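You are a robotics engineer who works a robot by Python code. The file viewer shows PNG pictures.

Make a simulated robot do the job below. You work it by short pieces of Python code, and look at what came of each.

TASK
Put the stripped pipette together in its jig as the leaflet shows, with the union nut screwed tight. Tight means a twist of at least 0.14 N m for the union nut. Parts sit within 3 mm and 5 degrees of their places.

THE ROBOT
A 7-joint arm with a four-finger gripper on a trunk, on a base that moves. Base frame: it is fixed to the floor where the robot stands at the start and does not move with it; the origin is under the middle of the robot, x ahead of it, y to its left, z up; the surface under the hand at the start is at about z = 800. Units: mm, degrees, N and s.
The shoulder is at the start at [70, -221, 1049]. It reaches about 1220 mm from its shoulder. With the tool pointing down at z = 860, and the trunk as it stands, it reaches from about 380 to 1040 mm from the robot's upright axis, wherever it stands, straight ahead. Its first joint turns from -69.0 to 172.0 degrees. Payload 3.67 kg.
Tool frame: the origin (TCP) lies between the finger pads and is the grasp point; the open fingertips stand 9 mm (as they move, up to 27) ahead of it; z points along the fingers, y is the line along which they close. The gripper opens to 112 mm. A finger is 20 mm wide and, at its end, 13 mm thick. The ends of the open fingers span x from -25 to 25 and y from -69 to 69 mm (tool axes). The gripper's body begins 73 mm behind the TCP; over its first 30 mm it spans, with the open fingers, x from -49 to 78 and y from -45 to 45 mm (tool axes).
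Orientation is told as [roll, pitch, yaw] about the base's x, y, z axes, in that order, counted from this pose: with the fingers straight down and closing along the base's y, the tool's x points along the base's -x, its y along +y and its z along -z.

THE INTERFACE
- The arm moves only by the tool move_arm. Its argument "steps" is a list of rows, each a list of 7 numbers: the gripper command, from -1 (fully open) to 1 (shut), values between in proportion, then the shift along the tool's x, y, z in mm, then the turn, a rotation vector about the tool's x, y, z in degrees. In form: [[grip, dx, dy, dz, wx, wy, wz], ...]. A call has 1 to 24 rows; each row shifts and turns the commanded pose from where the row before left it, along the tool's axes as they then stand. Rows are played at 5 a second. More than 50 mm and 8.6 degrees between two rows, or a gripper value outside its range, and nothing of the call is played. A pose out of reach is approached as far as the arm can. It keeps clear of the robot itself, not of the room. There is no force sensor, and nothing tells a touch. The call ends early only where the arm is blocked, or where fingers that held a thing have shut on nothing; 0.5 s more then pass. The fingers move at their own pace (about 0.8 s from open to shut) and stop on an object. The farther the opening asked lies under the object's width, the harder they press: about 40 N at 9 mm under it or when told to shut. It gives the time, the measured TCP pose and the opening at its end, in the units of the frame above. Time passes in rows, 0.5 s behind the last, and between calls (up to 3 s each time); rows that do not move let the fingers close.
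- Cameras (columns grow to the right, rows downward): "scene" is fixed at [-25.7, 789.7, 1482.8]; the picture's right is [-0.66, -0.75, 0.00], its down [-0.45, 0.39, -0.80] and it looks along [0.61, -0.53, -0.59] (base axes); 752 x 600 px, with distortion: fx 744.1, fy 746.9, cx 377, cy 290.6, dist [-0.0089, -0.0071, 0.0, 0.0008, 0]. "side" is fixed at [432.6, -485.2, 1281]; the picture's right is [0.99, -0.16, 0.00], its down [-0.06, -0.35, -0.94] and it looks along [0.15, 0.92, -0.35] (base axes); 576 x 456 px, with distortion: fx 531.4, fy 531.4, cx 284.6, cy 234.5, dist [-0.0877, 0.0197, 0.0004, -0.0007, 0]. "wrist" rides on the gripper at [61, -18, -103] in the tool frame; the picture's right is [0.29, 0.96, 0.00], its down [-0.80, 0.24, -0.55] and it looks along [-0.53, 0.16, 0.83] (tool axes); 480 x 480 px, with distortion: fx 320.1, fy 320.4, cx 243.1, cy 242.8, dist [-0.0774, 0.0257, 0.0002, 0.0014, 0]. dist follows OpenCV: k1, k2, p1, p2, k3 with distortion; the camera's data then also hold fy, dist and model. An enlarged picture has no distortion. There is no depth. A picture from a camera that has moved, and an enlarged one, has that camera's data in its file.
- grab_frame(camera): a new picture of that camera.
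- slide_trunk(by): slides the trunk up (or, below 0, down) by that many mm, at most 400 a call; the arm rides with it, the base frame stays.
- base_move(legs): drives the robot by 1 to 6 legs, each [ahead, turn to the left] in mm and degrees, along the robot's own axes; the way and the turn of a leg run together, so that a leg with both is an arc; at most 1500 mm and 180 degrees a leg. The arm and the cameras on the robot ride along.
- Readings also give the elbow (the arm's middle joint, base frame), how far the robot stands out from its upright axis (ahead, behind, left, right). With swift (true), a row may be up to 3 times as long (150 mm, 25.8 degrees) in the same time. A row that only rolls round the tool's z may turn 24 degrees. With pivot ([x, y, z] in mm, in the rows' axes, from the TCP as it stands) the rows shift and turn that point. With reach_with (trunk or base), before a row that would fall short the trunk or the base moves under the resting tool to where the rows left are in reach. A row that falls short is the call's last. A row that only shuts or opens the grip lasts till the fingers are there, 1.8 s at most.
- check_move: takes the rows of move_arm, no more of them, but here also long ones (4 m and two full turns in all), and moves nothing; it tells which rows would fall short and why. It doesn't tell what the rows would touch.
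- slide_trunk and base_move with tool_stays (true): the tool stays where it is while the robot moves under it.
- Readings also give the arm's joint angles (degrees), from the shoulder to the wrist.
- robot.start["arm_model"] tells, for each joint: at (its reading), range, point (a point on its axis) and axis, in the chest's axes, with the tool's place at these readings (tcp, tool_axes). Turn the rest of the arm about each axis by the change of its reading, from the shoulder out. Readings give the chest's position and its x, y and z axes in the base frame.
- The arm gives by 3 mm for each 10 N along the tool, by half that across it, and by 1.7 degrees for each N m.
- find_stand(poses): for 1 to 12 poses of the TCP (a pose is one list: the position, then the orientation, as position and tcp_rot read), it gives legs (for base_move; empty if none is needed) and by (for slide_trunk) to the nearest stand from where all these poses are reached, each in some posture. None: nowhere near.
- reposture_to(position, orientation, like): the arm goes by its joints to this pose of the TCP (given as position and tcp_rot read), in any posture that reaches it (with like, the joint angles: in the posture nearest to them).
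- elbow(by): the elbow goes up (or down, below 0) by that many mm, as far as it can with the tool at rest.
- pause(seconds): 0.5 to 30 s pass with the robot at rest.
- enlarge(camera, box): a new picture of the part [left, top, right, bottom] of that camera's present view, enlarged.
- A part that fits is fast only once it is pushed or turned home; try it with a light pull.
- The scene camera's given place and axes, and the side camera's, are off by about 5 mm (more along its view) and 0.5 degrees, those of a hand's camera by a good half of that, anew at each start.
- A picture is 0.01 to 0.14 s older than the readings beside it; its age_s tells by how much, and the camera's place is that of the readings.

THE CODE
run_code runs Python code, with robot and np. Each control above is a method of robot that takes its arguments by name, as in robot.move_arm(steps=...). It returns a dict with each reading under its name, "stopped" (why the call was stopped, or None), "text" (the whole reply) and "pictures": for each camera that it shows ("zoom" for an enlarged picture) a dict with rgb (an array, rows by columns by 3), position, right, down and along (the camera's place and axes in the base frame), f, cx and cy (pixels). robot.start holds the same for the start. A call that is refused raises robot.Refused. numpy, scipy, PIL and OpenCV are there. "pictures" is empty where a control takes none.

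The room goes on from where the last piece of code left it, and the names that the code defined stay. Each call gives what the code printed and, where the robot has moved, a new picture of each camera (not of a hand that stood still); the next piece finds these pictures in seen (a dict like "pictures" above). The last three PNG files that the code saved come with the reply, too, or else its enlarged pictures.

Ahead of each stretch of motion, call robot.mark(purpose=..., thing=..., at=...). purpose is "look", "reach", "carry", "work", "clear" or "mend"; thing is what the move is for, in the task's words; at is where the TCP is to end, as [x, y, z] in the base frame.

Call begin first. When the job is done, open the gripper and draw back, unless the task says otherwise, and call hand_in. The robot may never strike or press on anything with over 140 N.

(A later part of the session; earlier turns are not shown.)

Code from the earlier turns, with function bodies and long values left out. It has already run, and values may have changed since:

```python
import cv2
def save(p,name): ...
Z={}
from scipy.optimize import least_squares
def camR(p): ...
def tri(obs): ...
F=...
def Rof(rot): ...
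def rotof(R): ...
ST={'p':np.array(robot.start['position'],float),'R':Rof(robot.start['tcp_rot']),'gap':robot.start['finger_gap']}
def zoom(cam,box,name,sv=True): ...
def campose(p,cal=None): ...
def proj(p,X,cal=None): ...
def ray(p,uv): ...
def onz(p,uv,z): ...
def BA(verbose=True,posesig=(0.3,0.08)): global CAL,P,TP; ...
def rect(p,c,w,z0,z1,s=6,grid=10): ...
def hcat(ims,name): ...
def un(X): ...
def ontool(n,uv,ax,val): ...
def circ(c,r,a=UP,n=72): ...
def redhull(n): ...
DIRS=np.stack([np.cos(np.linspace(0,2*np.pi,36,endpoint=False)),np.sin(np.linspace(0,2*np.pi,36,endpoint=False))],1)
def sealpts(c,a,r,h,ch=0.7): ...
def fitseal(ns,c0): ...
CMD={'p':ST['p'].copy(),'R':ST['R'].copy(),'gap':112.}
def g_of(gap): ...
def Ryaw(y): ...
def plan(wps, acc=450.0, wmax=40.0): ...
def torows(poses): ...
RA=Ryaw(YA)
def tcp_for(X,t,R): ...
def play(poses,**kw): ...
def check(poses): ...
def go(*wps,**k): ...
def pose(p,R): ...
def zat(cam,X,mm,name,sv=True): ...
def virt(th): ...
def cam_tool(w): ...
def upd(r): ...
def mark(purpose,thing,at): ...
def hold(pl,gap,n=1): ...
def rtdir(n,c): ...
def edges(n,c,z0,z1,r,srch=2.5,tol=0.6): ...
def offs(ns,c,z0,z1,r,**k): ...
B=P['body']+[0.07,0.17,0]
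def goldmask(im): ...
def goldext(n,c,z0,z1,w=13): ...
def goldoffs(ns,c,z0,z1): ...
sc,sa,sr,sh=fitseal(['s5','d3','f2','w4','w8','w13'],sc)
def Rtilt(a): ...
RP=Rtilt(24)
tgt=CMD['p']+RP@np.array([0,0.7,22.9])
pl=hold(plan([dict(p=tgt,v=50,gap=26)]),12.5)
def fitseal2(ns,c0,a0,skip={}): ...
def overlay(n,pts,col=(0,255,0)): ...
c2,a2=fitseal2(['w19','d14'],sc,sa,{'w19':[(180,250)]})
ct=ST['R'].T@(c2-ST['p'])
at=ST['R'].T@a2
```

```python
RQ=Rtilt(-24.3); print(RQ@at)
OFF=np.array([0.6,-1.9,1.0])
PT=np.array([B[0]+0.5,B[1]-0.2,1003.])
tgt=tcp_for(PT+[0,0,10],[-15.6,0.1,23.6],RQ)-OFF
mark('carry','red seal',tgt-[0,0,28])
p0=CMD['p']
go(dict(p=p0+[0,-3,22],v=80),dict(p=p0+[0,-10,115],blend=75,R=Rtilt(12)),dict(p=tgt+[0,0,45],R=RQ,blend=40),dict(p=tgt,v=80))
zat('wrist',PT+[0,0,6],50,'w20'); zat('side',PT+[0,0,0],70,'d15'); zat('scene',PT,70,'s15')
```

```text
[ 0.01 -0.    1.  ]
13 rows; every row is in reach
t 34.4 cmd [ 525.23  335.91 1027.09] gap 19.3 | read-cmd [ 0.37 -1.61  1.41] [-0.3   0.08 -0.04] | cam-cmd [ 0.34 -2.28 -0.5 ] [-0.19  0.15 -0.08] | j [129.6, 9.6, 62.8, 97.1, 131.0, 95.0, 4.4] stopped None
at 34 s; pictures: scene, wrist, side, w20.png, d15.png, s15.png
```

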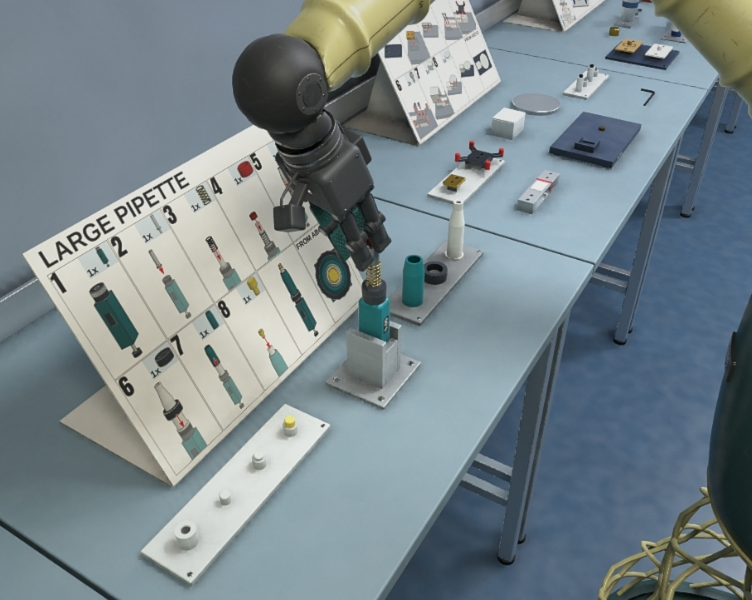

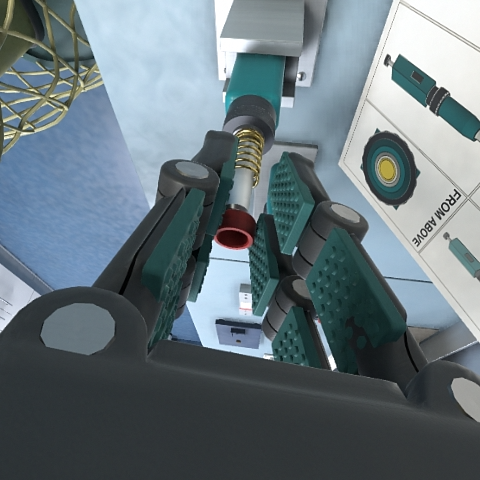

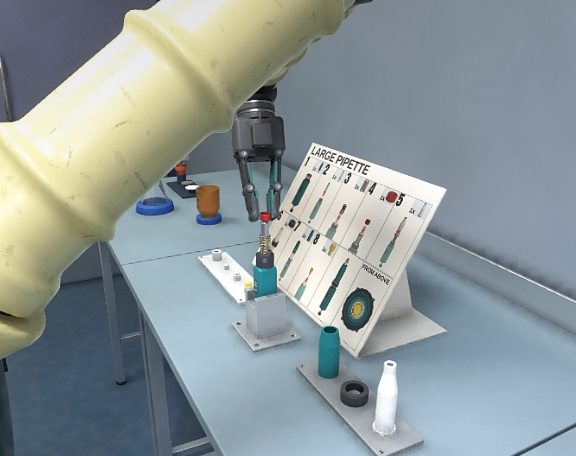

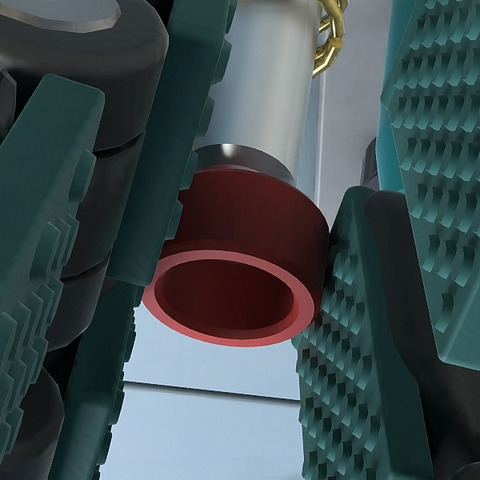

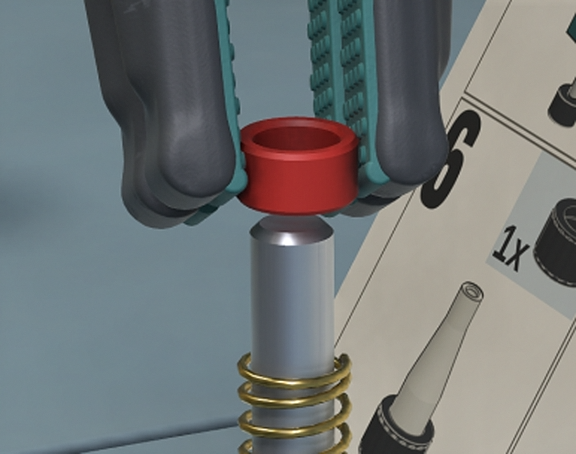

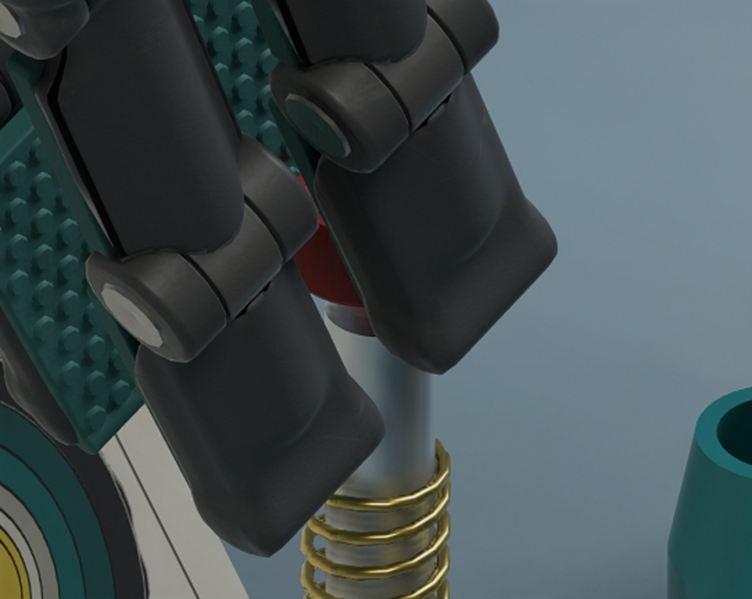

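```python
from scipy.ndimage import map_coordinates, gaussian_filter
from scipy.optimize import minimize
def arc(n,c,r,a0,a1,k=80):
    # angles from the direction that faces the camera
    o,_=campose(Z[n]); ph=np.arctan2(o[1]-c[1],o[0]-c[0])+np.radians(np.linspace(a0,a1,k))
    return np.array(c)+r*np.stack([np.cos(ph),np.sin(ph),0*ph],1)
def fitarcs(n,c,arcs,srch=2.0):
    p=Z[n]
    if '_g' not in p:
        im=np.sqrt(np.asarray(p['rgb']).astype(float)); p['_g']=(gaussian_filter(im,(1.1,1.1,0),order=(0,1,0)),gaussian_filter(im,(1.1,1.1,0),order=(1,0,0)))
    gx,gy=p['_g']; uv=[];nr=[]
    for dz,r,a0,a1 in arcs:
        q=proj(n,arc(n,np.array(c)+[0,0,dz],r,a0,a1,max(12,int(abs(a1-a0)/3)))); t=np.gradient(q,axis=0); t/=np.linalg.norm(t,axis=1)[:,None]; uv.append(q); nr.append(np.stack([-t[:,1],t[:,0]],1))
    uv=np.vstack(uv);nr=np.vstack(nr); o,R=campose(p); s=p['f']/((np.array(c)-o)@R[:,2])
    def sc_(d):
        q=(uv+d).T[::-1]; g=sum((map_coordinates(gx[...,i],q,order=1)*nr[:,0]+map_coordinates(gy[...,i],q,order=1)*nr[:,1])**2 for i in range(3)); return -np.mean(g**0.25)
    g=np.arange(-srch*s,srch*s+.1,1.0); best=min(((sc_(np.array([a,b])),a,b) for a in g for b in g))
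    d=minimize(sc_,best[1:],method='Nelder-Mead',options=dict(initial_simplex=np.array(best[1:])+[[0,0],[.5,0],[0,.5]])).x
    im=p.setdefault('_ov',np.asarray(p['rgb']).astype(np.uint8).copy())
    for u,v in (uv+d)[::2]: cv2.circle(im,(int(round(u)),int(round(v))),1,(0,255,0),-1)
    return proj(n,c)+d
S0=PT+[0,0,14.5]
uS={n:fitarcs(n,S0,[(0,8.75,-180,180),(0,7.5,-180,180)],2.5) for n in ['w20','d15']}
uP={n:fitarcs(n,PT,[(-1.5,6.5,-70,80)],2.0) for n in ['w20','d15']}
XS=tri(list(uS.items())); XP=tri(list(uP.items())); print(XS,XP,XS[0]-XP[0])
print(edges('d15',PT,986,997,6.5),edges('d15',PT,1008,1013,9.5))
hcat([Z['w20']['_ov'],Z['d15']['_ov']],'m1.png')
Sx=PT+XS[0]-XP[0]
hcat([overlay('s15',np.vstack([circ(Sx-[0,0,10],8.8),circ(Sx-[0,0,9.3],9.5),circ(Sx,8.75),circ(PT-[0,0,1.5],6.5)]))[150:420,220:520].repeat(2,0).repeat(2,1)],'m2.png')
```

```text
(array([ 527.23,  311.12, 1017.63]), array([0.84, 0.84])) (array([ 526.15,  310.28, 1003.64]), array([0.91, 0.91])) [ 1.08  0.84 13.99]
(np.float64(0.025000000000156675), np.float64(12.950000000000184)) (np.float64(2.3750000000002327), np.float64(18.850000000000268))
at 34 s; pictures: m1.png, m2.png
```

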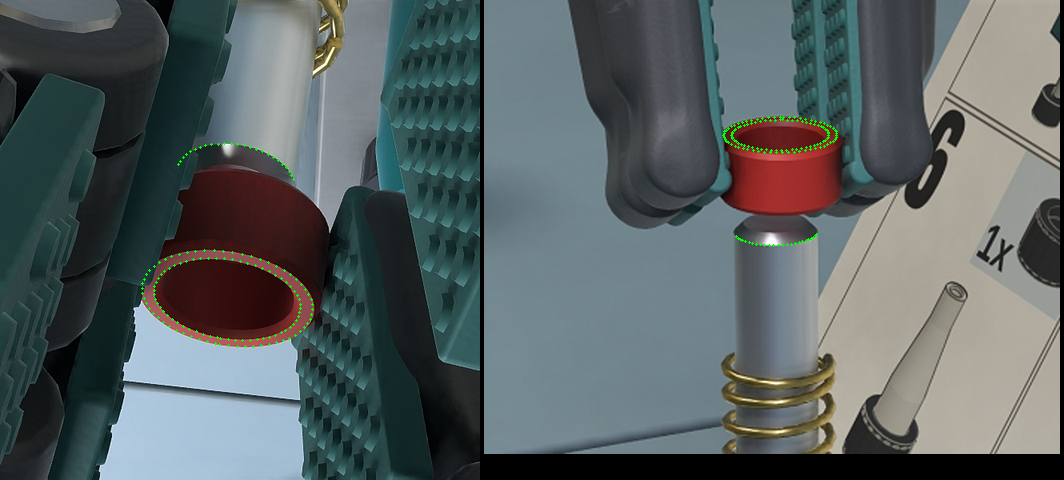

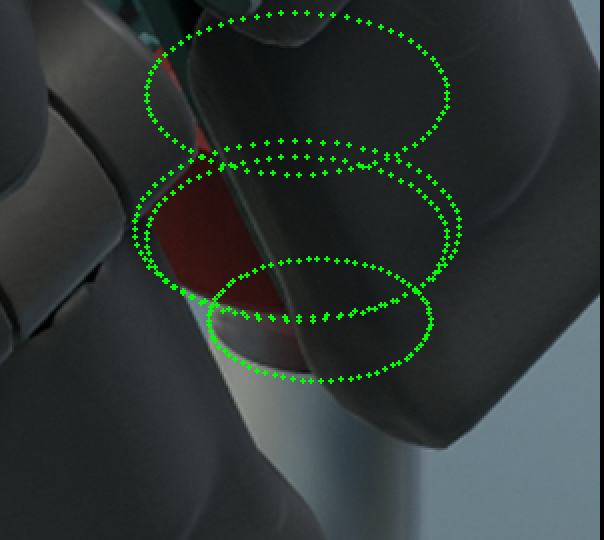

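```python
p0=CMD['p']+[-1.0,-0.7,0]
go(dict(p=p0-[0,0,1.5],v=10),dict(p=p0-[0,0,9],v=18),dict(p=p0-[0,0,27.3],v=35))
zat('wrist',PT-[0,0,18],50,'w21'); zat('side',PT-[0,0,25],80,'d16')
hcat([rect('d16',PT,22,940,1015,8,5),np.asarray(Z['w21']['rgb']).astype(np.uint8)],'m1.png')
```

```text
6 rows; every row is in reach
t 36.0 cmd [524.23 335.21 999.79] gap 19.3 | read-cmd [ 1.27 -1.71 -0.19] [-0.3  -0.01 -0.  ] | cam-cmd [-0.11 -1.86  1.94] [-0.26  0.08 -0.1 ] | j [128.3, 9.3, 61.9, 98.3, 129.8, 93.0, 5.3] stopped None
at 36 s; pictures: scene, wrist, side, w21.png, d16.png, m1.png
```

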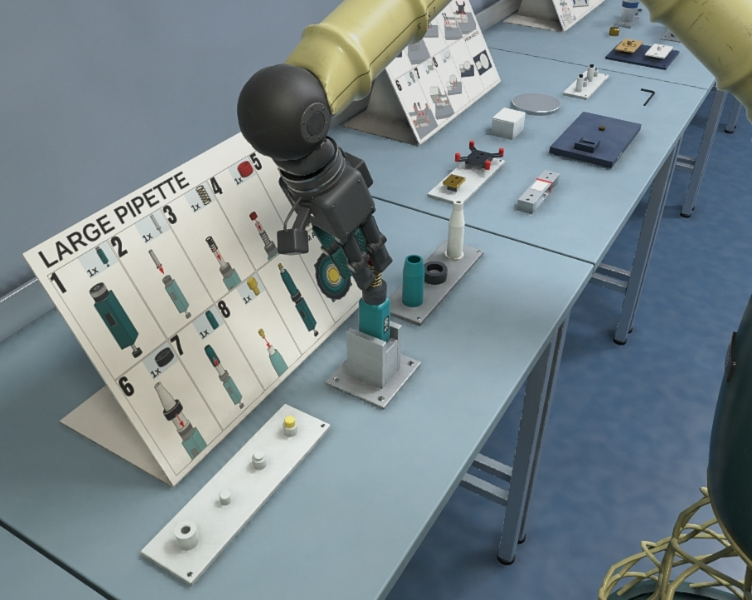

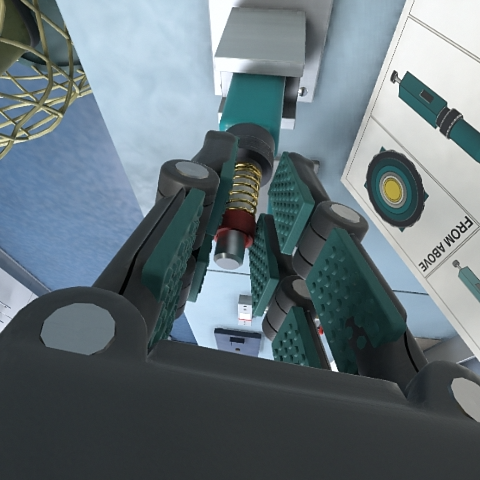

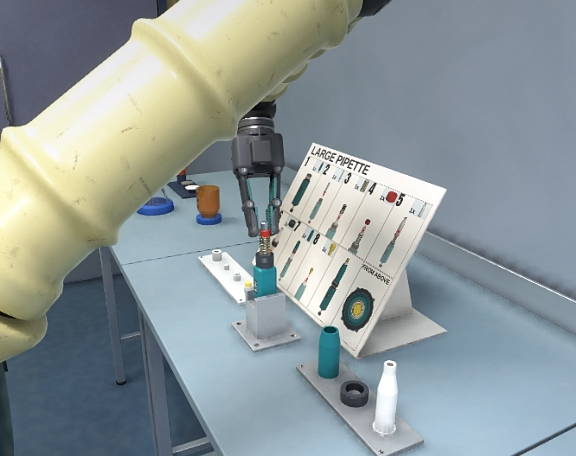

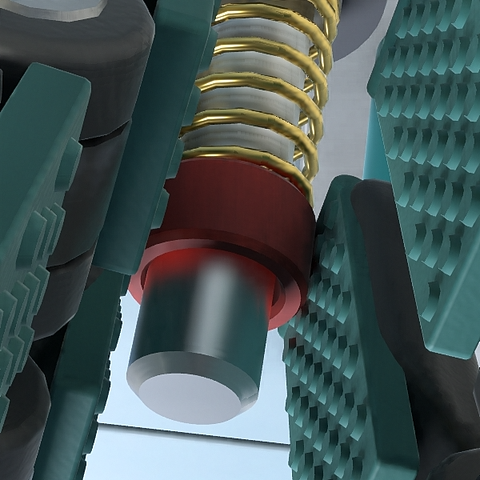

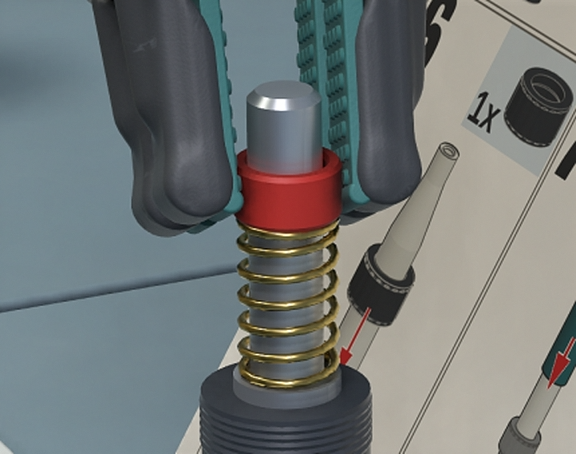

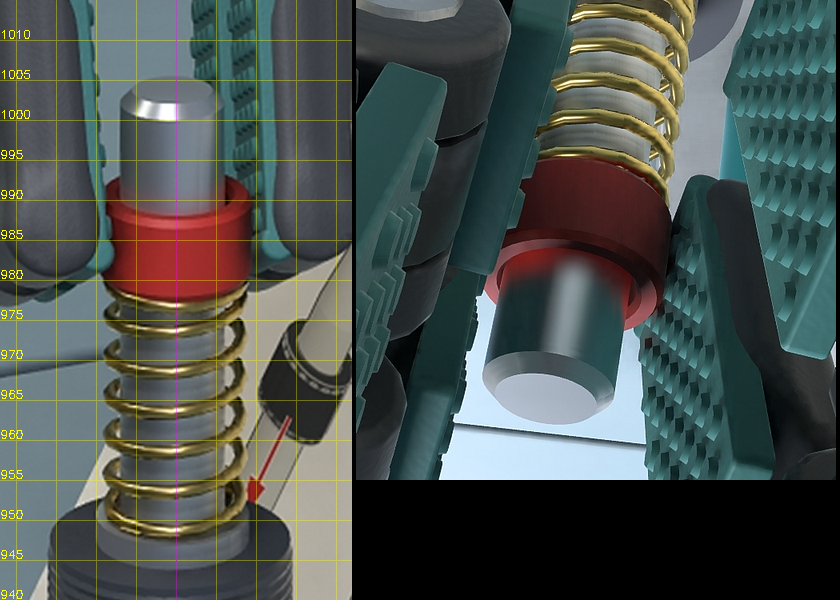

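```python
SH=P['shaft'].copy(); d=offs(['s4','d1'],SH,825,855,12.5); SH[:2]+=d
OFF=np.array([0.3,-2.0,1.0])
grasp=np.array([SH[0],SH[1],850+28])-OFF; tgt=grasp+[0,0,42]
p0=CMD['p']
mark('clear','red seal',p0+[0,0,55])
play(hold([],42))
mark('reach','shaft',grasp)
go(dict(p=p0+[0,0,72],v=150,blend=28,R=Rtilt(-21)),dict(p=np.r_[p0[:2]*.7+tgt[:2]*.3,p0[2]+66],blend=40,R=Rtilt(-13),gap=46),dict(p=tgt+[0,0,75],R=RA,blend=45),dict(p=tgt,v=100))
print(ST['last']['elbow'])
zat('wrist',SH-[0,0,35],100,'w22'); zat('scene',SH-[0,0,25],150,'s22'); zat('scene',PT-[0,0,30],90,'s23')
```

```text
z 825 855 [[0.28, 24.85], [-0.2, 25.1]] -> dxy [-0.26 -0.12]
t 36.5 cmd [524.23 335.21 999.79] gap 42.5 | read-cmd [ 1.47 -1.81 -0.49] [-0.3  -0.01 -0.  ] | cam-cmd [ 0.1  -1.96  1.64] [-0.26  0.08 -0.1 ] | j [128.3, 9.4, 61.9, 98.4, 129.8, 92.9, 5.3] stopped None
15 rows; every row is in reach
t 40.7 cmd [646.39  35.15 919.  ] gap 45.2 | read-cmd [-0.29 -1.75  2.9 ] [ 0.01 -0.2   0.  ] | cam-cmd [-1.91 -3.53  2.67] [ 0.03 -0.01 -0.19] | j [131.4, 56.9, 52.6, 124.5, 107.1, 77.5, -7.6] stopped None
[570.5, -432.0, 1235.7]
at 41 s; pictures: scene, wrist, side, w22.png, s22.png, s23.png
```

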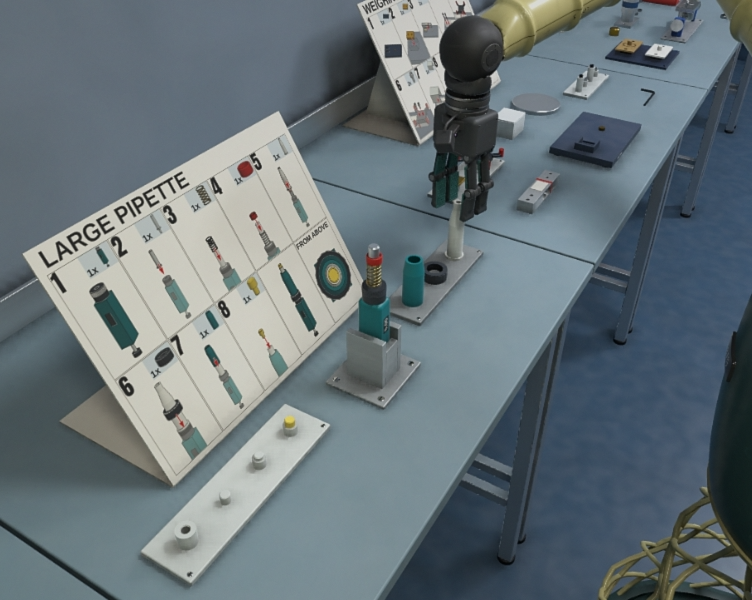

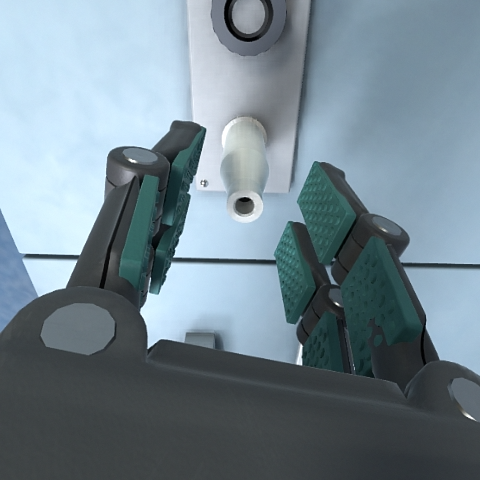

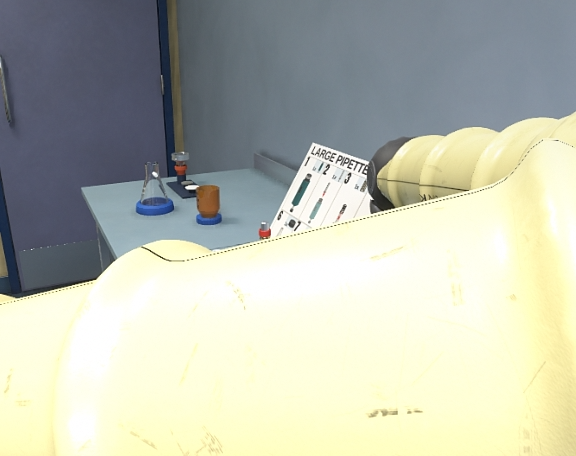

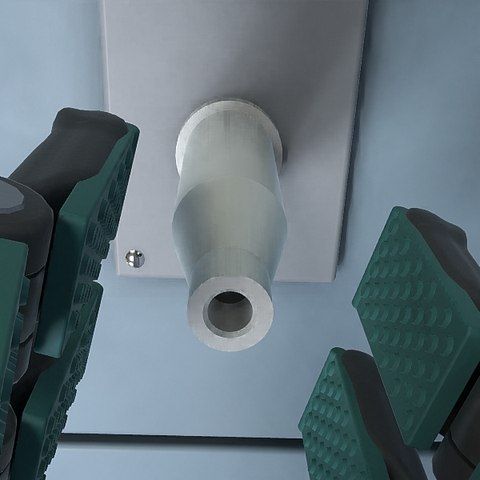

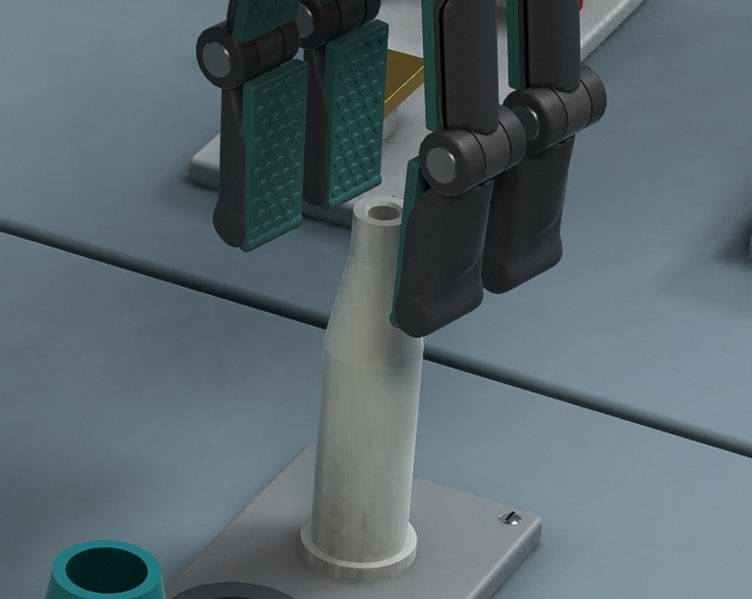

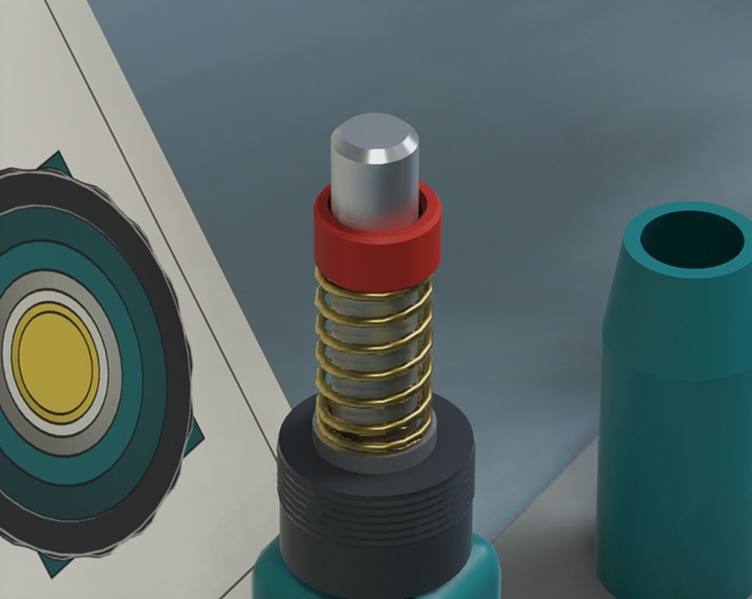

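```python
zoom('wrist',[200,0,300,100],'w23')
F['shaft'].append(('w22',tuple(fitarcs('w22',SH,[(0,7.5,-180,180)],3)))); F['scr4'].append(('w22',(134.5,258.5)))
BA(True,(0.7,0.1))
print(ST['R'].T@(P['shaft']-ST['p']))
uv=F['shaft'][-1][1]
for z in (12,13,14,15): print(ontool('w22',uv,2,z))
ub=fitarcs('w22',[SH[0],SH[1],812],[(0,15,-80,80)],3); print(ontool('w22',ub,2,13.5+96))
pts=np.array([[x,22.9,27.6] for x in (25,5,-5,-25)]+[[25,-22.9,27.6]])
print(proj('s22',ST['p']+pts@ST['R'].T))
hcat([Z['w22']['_ov'],overlay('s22',ST['p']+pts@ST['R'].T,(255,0,0))[100:400,200:500].repeat(2,0).repeat(2,1)],'m1.png')
```

```text
res piston d2 [-0.19 -0.63]
  res j2 w6 [0.01 0.45]
  res finger g3 [-0.1  -0.54]
chi2 37.96681057662244 111
{'scene': array([-2.66,  2.93,  0.74, -0.09,  0.22, -0.21]), 'side': array([-2.84,  0.72, -3.51,  0.21,  0.14, -0.09]), 'wrist': array([-0.3 ,  1.09,  1.44, -0.01, -0.08, -0.07])} [25.16  4.9  56.31  8.81]
body [525.61 310.08 947.25] [0.41 0.47 0.72]
sleeve [602.78 166.67 881.82] [0.57 0.64 0.81]
shaft [645.01  33.49 907.42] [0.62 0.74 0.82]
nut [623.75 100.03 824.91] [0.65 0.73 0.88]
piston [455.32 629.01 883.4 ] [0.42 0.48 0.77]
yellow [509.84 457.31 828.05] [0.42 0.44 0.81]
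grey [491.81 514.55 824.03] [0.42 0.45 0.81]
scr1 [491.65 422.53 808.28] [0.42 0.45 0.8 ]
scr3 [565.52 189.69 808.25] [0.55 0.63 0.81]
scr4 [627.99  -6.13 808.22] [0.69 0.79 0.82]
spring [464.42 593.89 836.71] [0.55 0.65 0.93]
scr2 [420.01 647.27 808.23] [0.47 0.54 0.81]
j1 [481.04 337.15 806.49] [0.45 0.49 0.79]
j2 [504.83 262.84 806.49] [0.48 0.54 0.79]
j3 [545.82 357.9  806.52] [0.5  0.49 0.8 ]
j4 [569.44 283.53 806.51] [0.54 0.59 0.8 ]
holder [455.2  629.46 827.9 ] [0.45 0.55 0.8 ]
T capmid [-25.95  -0.01 -21.36] [0.69 0.05 0.6 ]
T scrmid [ -0.01 -42.03 -88.09] [0.1  1.4  1.53]
[[-0.14  0.44 -0.02  0.07  0.05 -0.02]
 [-0.49 -0.3  -0.68  0.01  0.05 -0.02]
 [ 0.81 -0.02  0.25 -0.    0.02 -0.01]
 [-0.27 -0.03  0.13 -0.09 -0.05 -0.01]
 [ 0.64 -0.06  0.17 -0.   -0.    0.  ]
 [-0.47 -0.09  0.24  0.    0.02  0.01]]
[ 1.84  0.61 14.25]
[ 3.13 -0.68 12.  ]
[ 2.64 -0.53 13.  ]
[ 2.15 -0.37 14.  ]
[ 1.66 -0.22 15.  ]
[  2.44  -0.51 109.5 ]
[[250.31 257.02]
 [304.36 229.28]
 [330.99 215.62]
 [383.52 188.66]
 [389.88 326.86]]
at 41 s; pictures: w23.png, m1.png
```

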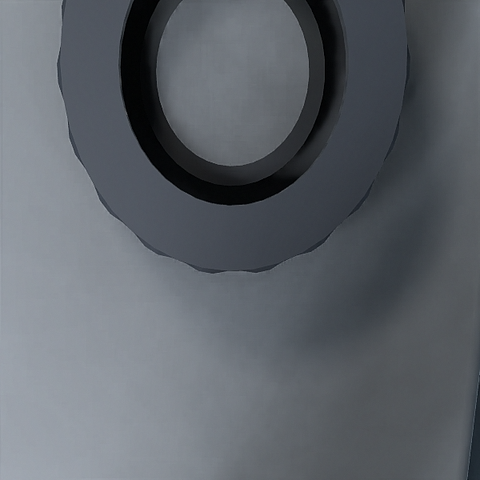

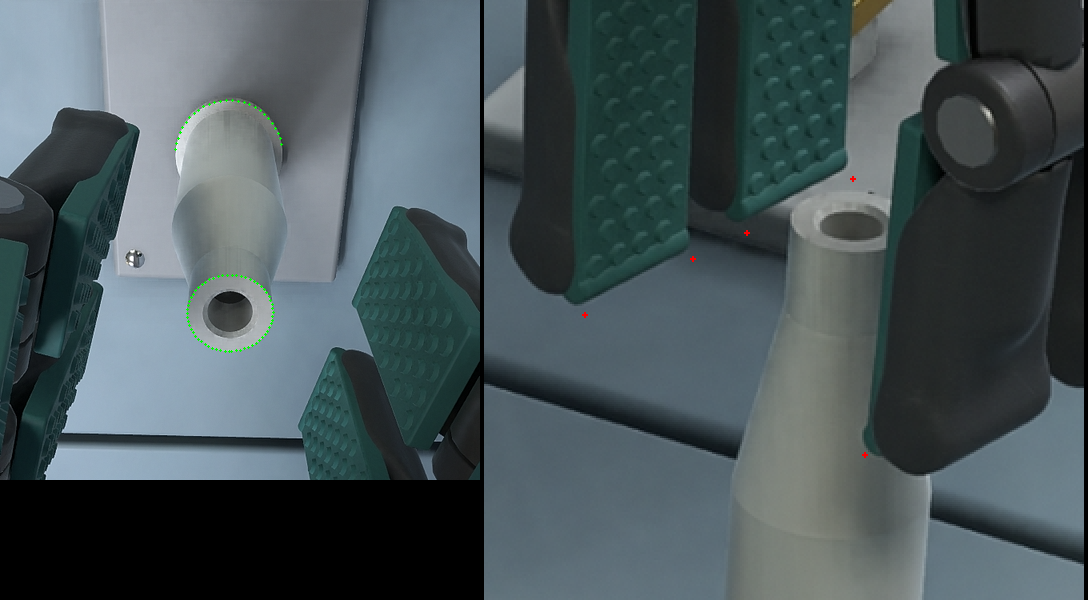

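```python
tgt=CMD['p']+RA@np.array([2.1,-0.2,44])
mark('reach','shaft',tgt)
pl=hold(plan([dict(p=tgt,v=80,gap=34)]),16); assert check(pl); play(pl)
zoom('wrist',[170,120,320,290],'w24'); zat('scene',SH-[0,0,55],110,'s24')
print(edges('s24',SH,815,830,12.5),edges('s22',SH,815,830,12.5))
```

```text
5 rows; every row is in reach
t 42.6 cmd [646.09  37.24 875.  ] gap 22.0 | read-cmd [-1.49 -1.34  1.1 ] [-0.1 -0.1  0. ] | cam-cmd [-0.66 -1.75  1.62] [-0.16  0.14 -0.17] | j [128.2, 56.1, 50.6, 125.1, 103.5, 73.8, -6.2] stopped None
(np.float64(0.7000000000002515), np.float64(25.100000000000357)) (np.float64(1.2000000000002586), np.float64(25.000000000000355))
at 43 s; pictures: scene, wrist, side, w24.png, s24.png
```

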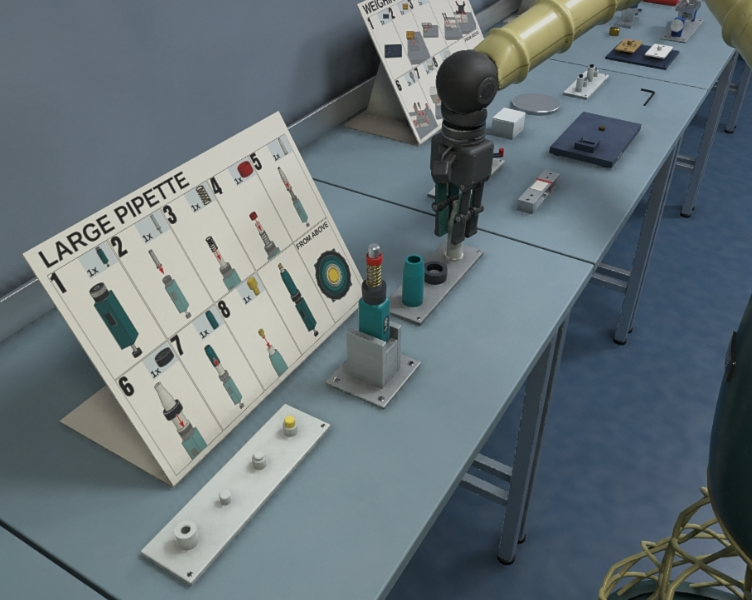

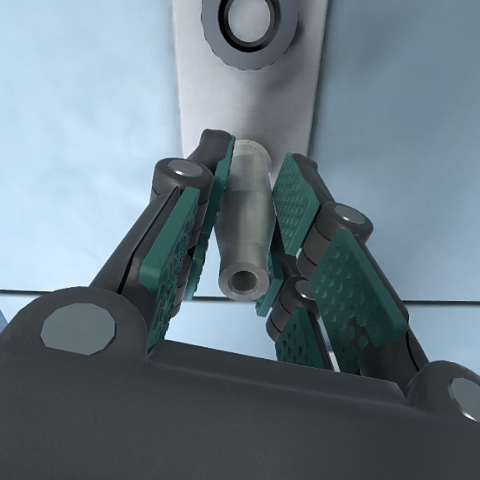

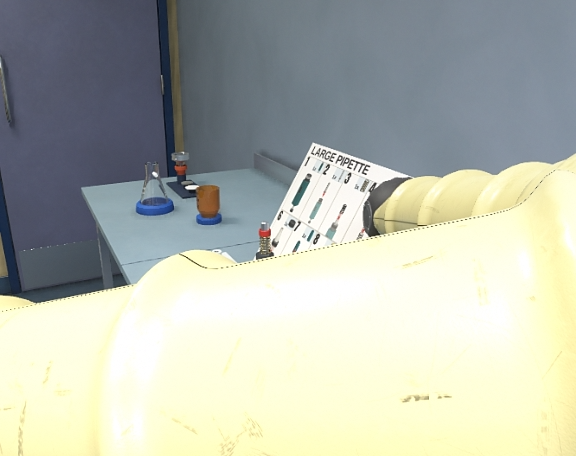

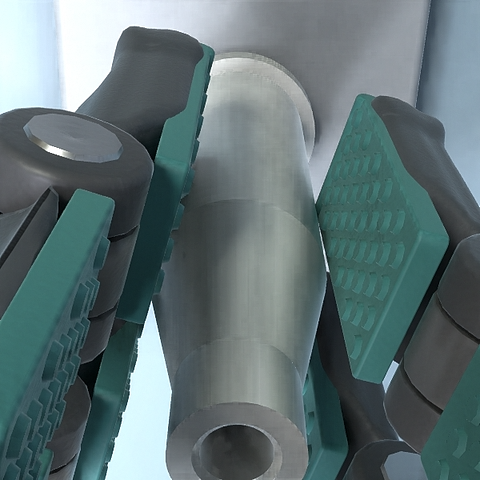

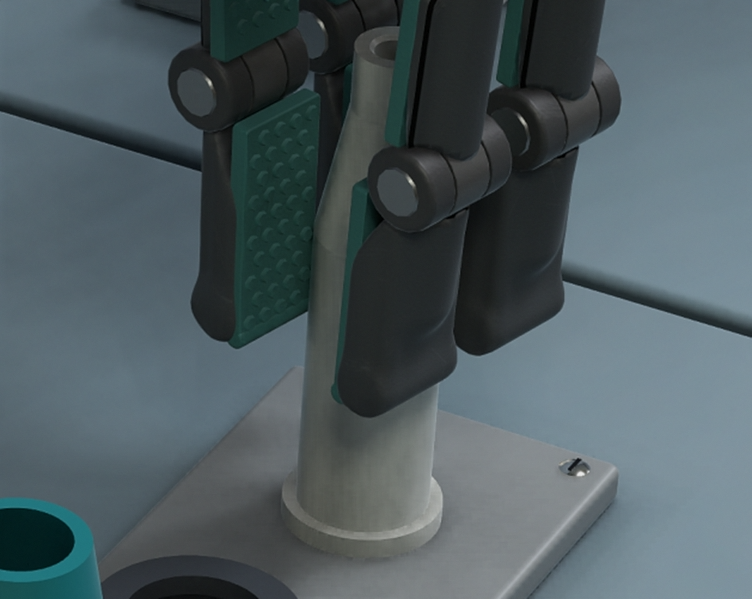

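```python
B=P['body'].copy(); B[:2]+=offs(['d7','s7'],B,928,936,15)
OFF=np.array([0.0,-1.9,1.0])
tgt=np.array([B[0],B[1],1008+69.7])-OFF
mark('carry','shaft',tgt-[0,0,61])
p0=CMD['p']
go(dict(p=p0+[0,0,20],v=90),dict(p=p0+[0,0,150],blend=90),dict(p=tgt+[0,0,45],blend=40),dict(p=tgt,v=90))
zat('side',[B[0],B[1],1015],190,'d25',0); zat('scene',[B[0],B[1],985],120,'s25',0)
offs(['d25','s25'],B,928,936,15); offs(['d25','s25'],B,982,988,9.5); offs(['d25','s25'],B,1008.5,1011.5,15); offs(['d25','s25'],B,1019,1026,12.5); print(edges('d25',B,1097,1105,7.5))
hcat([rect('d25',B,26,920,1115,4.5,5),rect('s25',B,26,920,1115,4.5,5)],'m1.png')
zoom('wrist',[165,130,335,305],'w25')
```

```text
z 928 936 [[-0.02, 29.95], [-0.17, 29.95]] -> dxy [0.   0.23]
14 rows; every row is in reach
t 45.8 cmd [ 525.61  312.21 1076.7 ] gap 22.0 | read-cmd [-0.91 -0.01  0.3 ] [-0.1  0.1 -0.1] | cam-cmd [-1.66 -0.63  1.93] [-0.06  0.1  -0.11] | j [134.4, 23.0, 66.9, 107.5, 128.5, 77.3, 5.3] stopped None
 z 928 936 [[-0.05, 29.8], [0.0, 29.9]] -> dxy [-0.05  0.04]
 z 982 988 [[0.3, 19.2], [0.05, 19.1]] -> dxy [ 0.27 -0.3 ]
 z 1008.5 1011.5 [[-1.2, 30.1], [0.28, 30.25]] -> dxy [-1.13  0.63]
 z 1019 1026 [[-1.25, 25.2], [0.18, 25.15]] -> dxy [-1.16  0.79]
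(np.float64(-0.7249999999998398), np.float64(14.650000000000208))
at 46 s; pictures: scene, wrist, side, m1.png, w25.png
```

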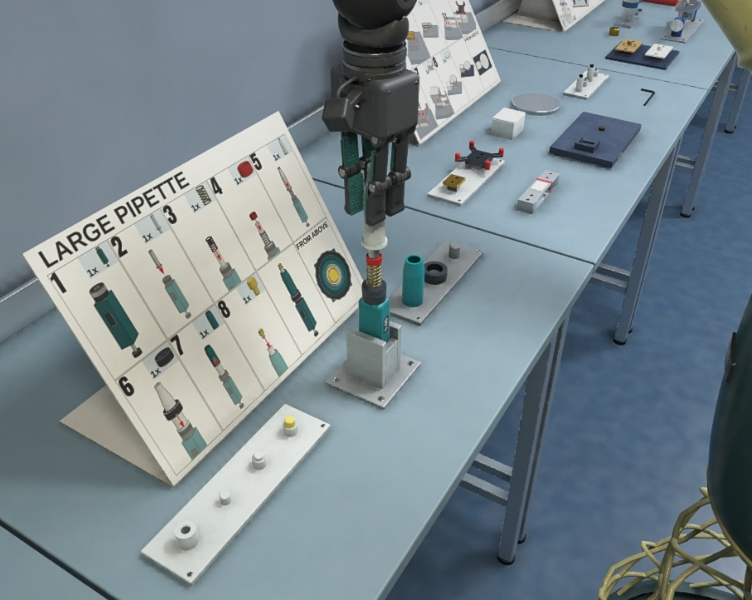

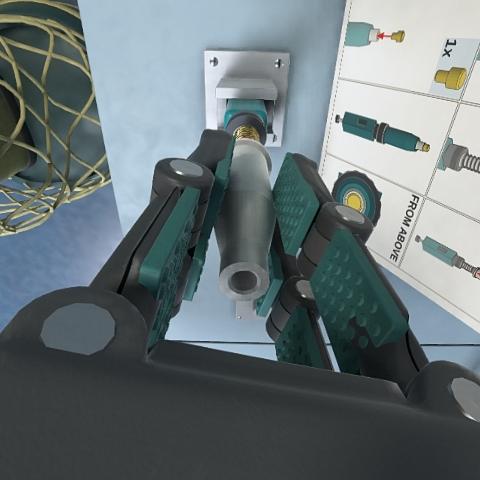

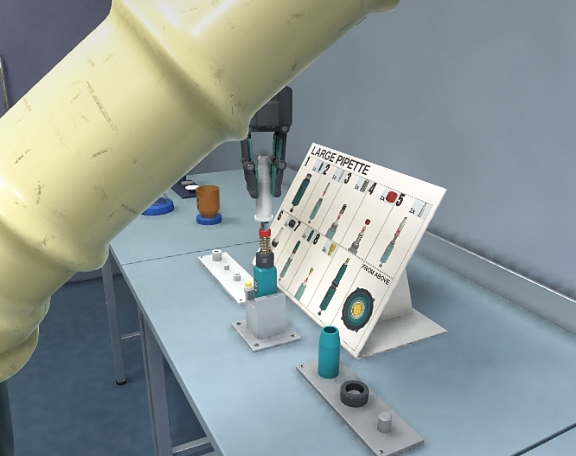

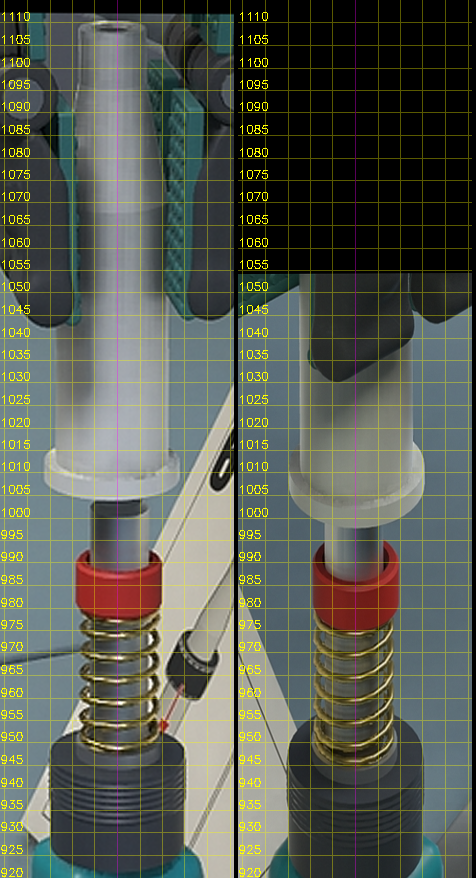

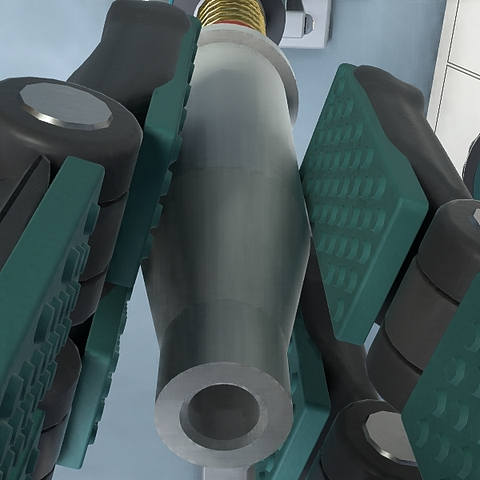

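```python
def zerr(): return (ST['p'][2]+ST['rp'][2])/2-CMD['p'][2]
p0=CMD['p']+[1.3,-0.85,0]
go(dict(p=p0-[0,0,8],v=40),dict(p=p0-[0,0,14],v=40),dict(p=p0-[0,0,26],v=25))
assert zerr()<3
go(dict(p=p0+[-0.1,0.1,-52],v=60),dict(p=p0+[-0.1,0.1,-62],v=20))
zat('side',[B[0],B[1],990],140,'d26',0); zat('scene',[B[0],B[1],960],80,'s26',0)
offs(['d26','s26'],B,928,936,15); offs(['d26','s26'],B,958,965,12.5); print(edges('d26',B,1037,1045,7.5))
hcat([rect('d26',B,26,920,1055,6,5),rect('s26',B,26,920,1055,6,5)],'m1.png')
```

```text
5 rows; every row is in reach
t 47.1 cmd [ 526.91  311.36 1050.7 ] gap 22.0 | read-cmd [-0.11 -0.76  1.2 ] [-0.1 -0.  -0.1] | cam-cmd [-0.2  -3.01  2.06] [-0.07  0.04 -0.16] | j [133.3, 23.1, 65.8, 108.9, 126.9, 75.4, 6.0] stopped None
6 rows; every row is in reach
t 48.6 cmd [ 526.81  311.46 1014.7 ] gap 22.0 | read-cmd [-0.41 -1.66  1.5 ] [-0.   0.  -0.1] | cam-cmd [ 0.77 -2.4   3.62] [-0.06  0.1  -0.18] | j [131.5, 22.8, 64.3, 110.5, 124.5, 72.4, 7.3] stopped None
 z 928 936 [[-0.02, 29.95], [0.08, 29.95]] -> dxy [-0.03 -0.07]
 z 958 965 [[1.3, 25.1], [-0.52, 25.05]] -> dxy [ 1.26 -0.41]
(np.float64(1.300000000000189), np.float64(14.900000000000212))
at 49 s; pictures: scene, wrist, side, m1.png
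```

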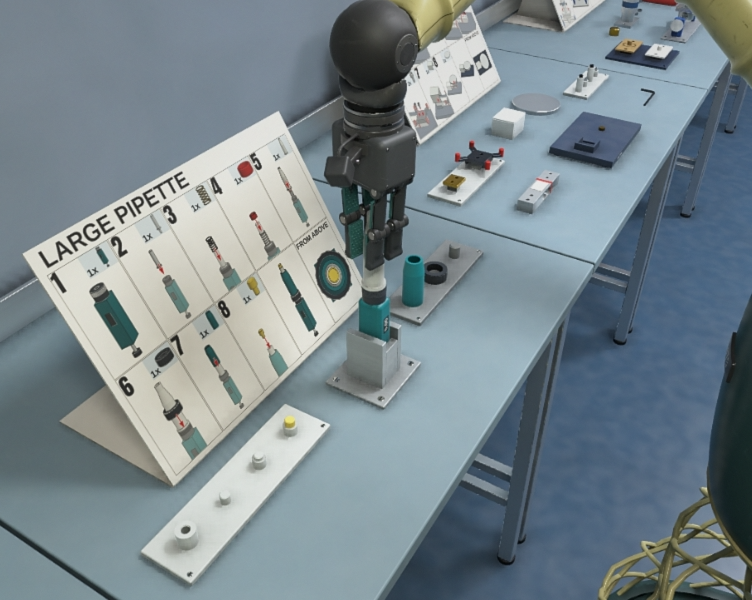

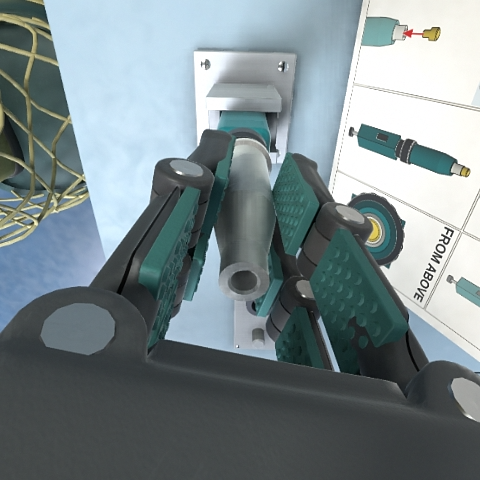

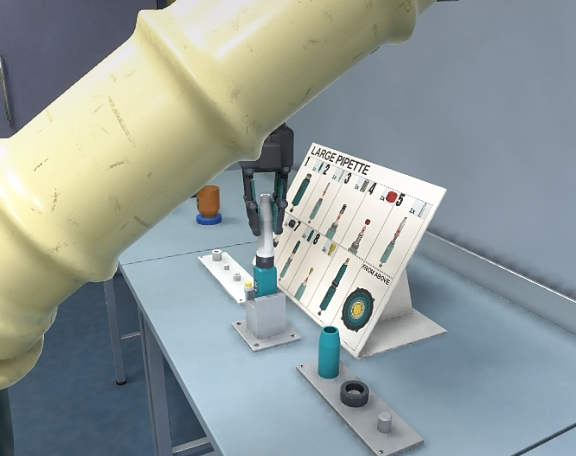

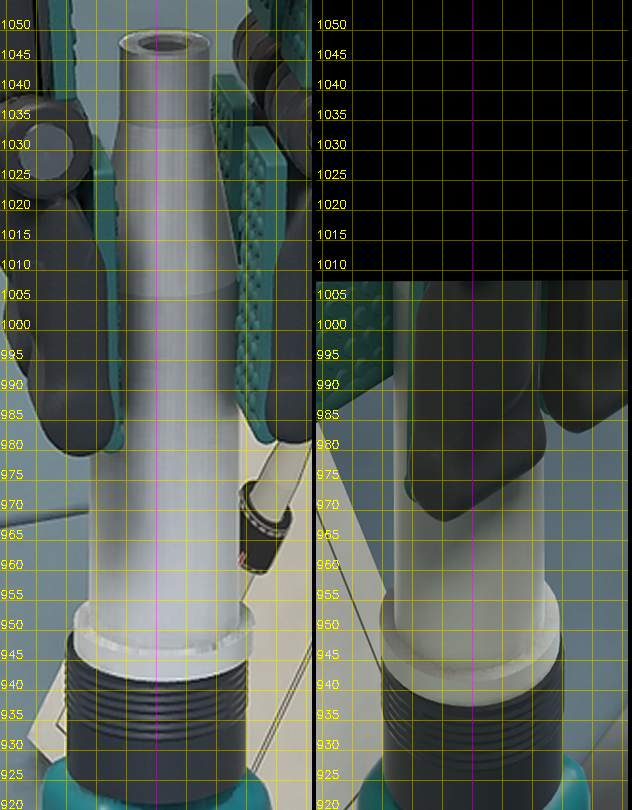

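```python
go(dict(p=CMD['p']+[-1.3,0.4,1.2],v=8))
zat('side',[B[0],B[1],990],140,'d27',0); zat('scene',[B[0],B[1],960],80,'s27',0)
offs(['d27','s27'],B,928,936,15); offs(['d27','s27'],B,958,965,12.5); print(edges('d27',B,1037,1045,7.5))
hcat([rect('d27',B,26,920,1055,6,5),rect('s27',B,26,920,1055,6,5)],'m1.png')
zat('side',ST['p']+[0,0,65],100,'d28',0); hcat([rect('d28',ST['p'],50,ST['p'][2]+20,ST['p'][2]+110,8,10)],'m2.png'); print(ST['p'])
```

```text
2 rows; every row is in reach
t 49.3 cmd [ 525.51  311.86 1015.9 ] gap 22.0 | read-cmd [ 1.49 -1.46  1.6 ] [-0.1 -0.  -0.1] | cam-cmd [ 0.4  -1.6   0.85] [-0.17  0.09 -0.18] | j [131.6, 22.7, 64.3, 110.4, 124.6, 72.6, 7.3] stopped None
 z 928 936 [[-0.02, 29.95], [0.03, 29.95]] -> dxy [-0.03 -0.01]
 z 958 965 [[0.55, 25.2], [-0.42, 25.15]] -> dxy [0.56 0.07]
(np.float64(0.5500000000001783), np.float64(14.900000000000212))
[ 525.91  310.26 1016.75]
at 49 s; pictures: scene, wrist, side, m1.png, m2.png
```

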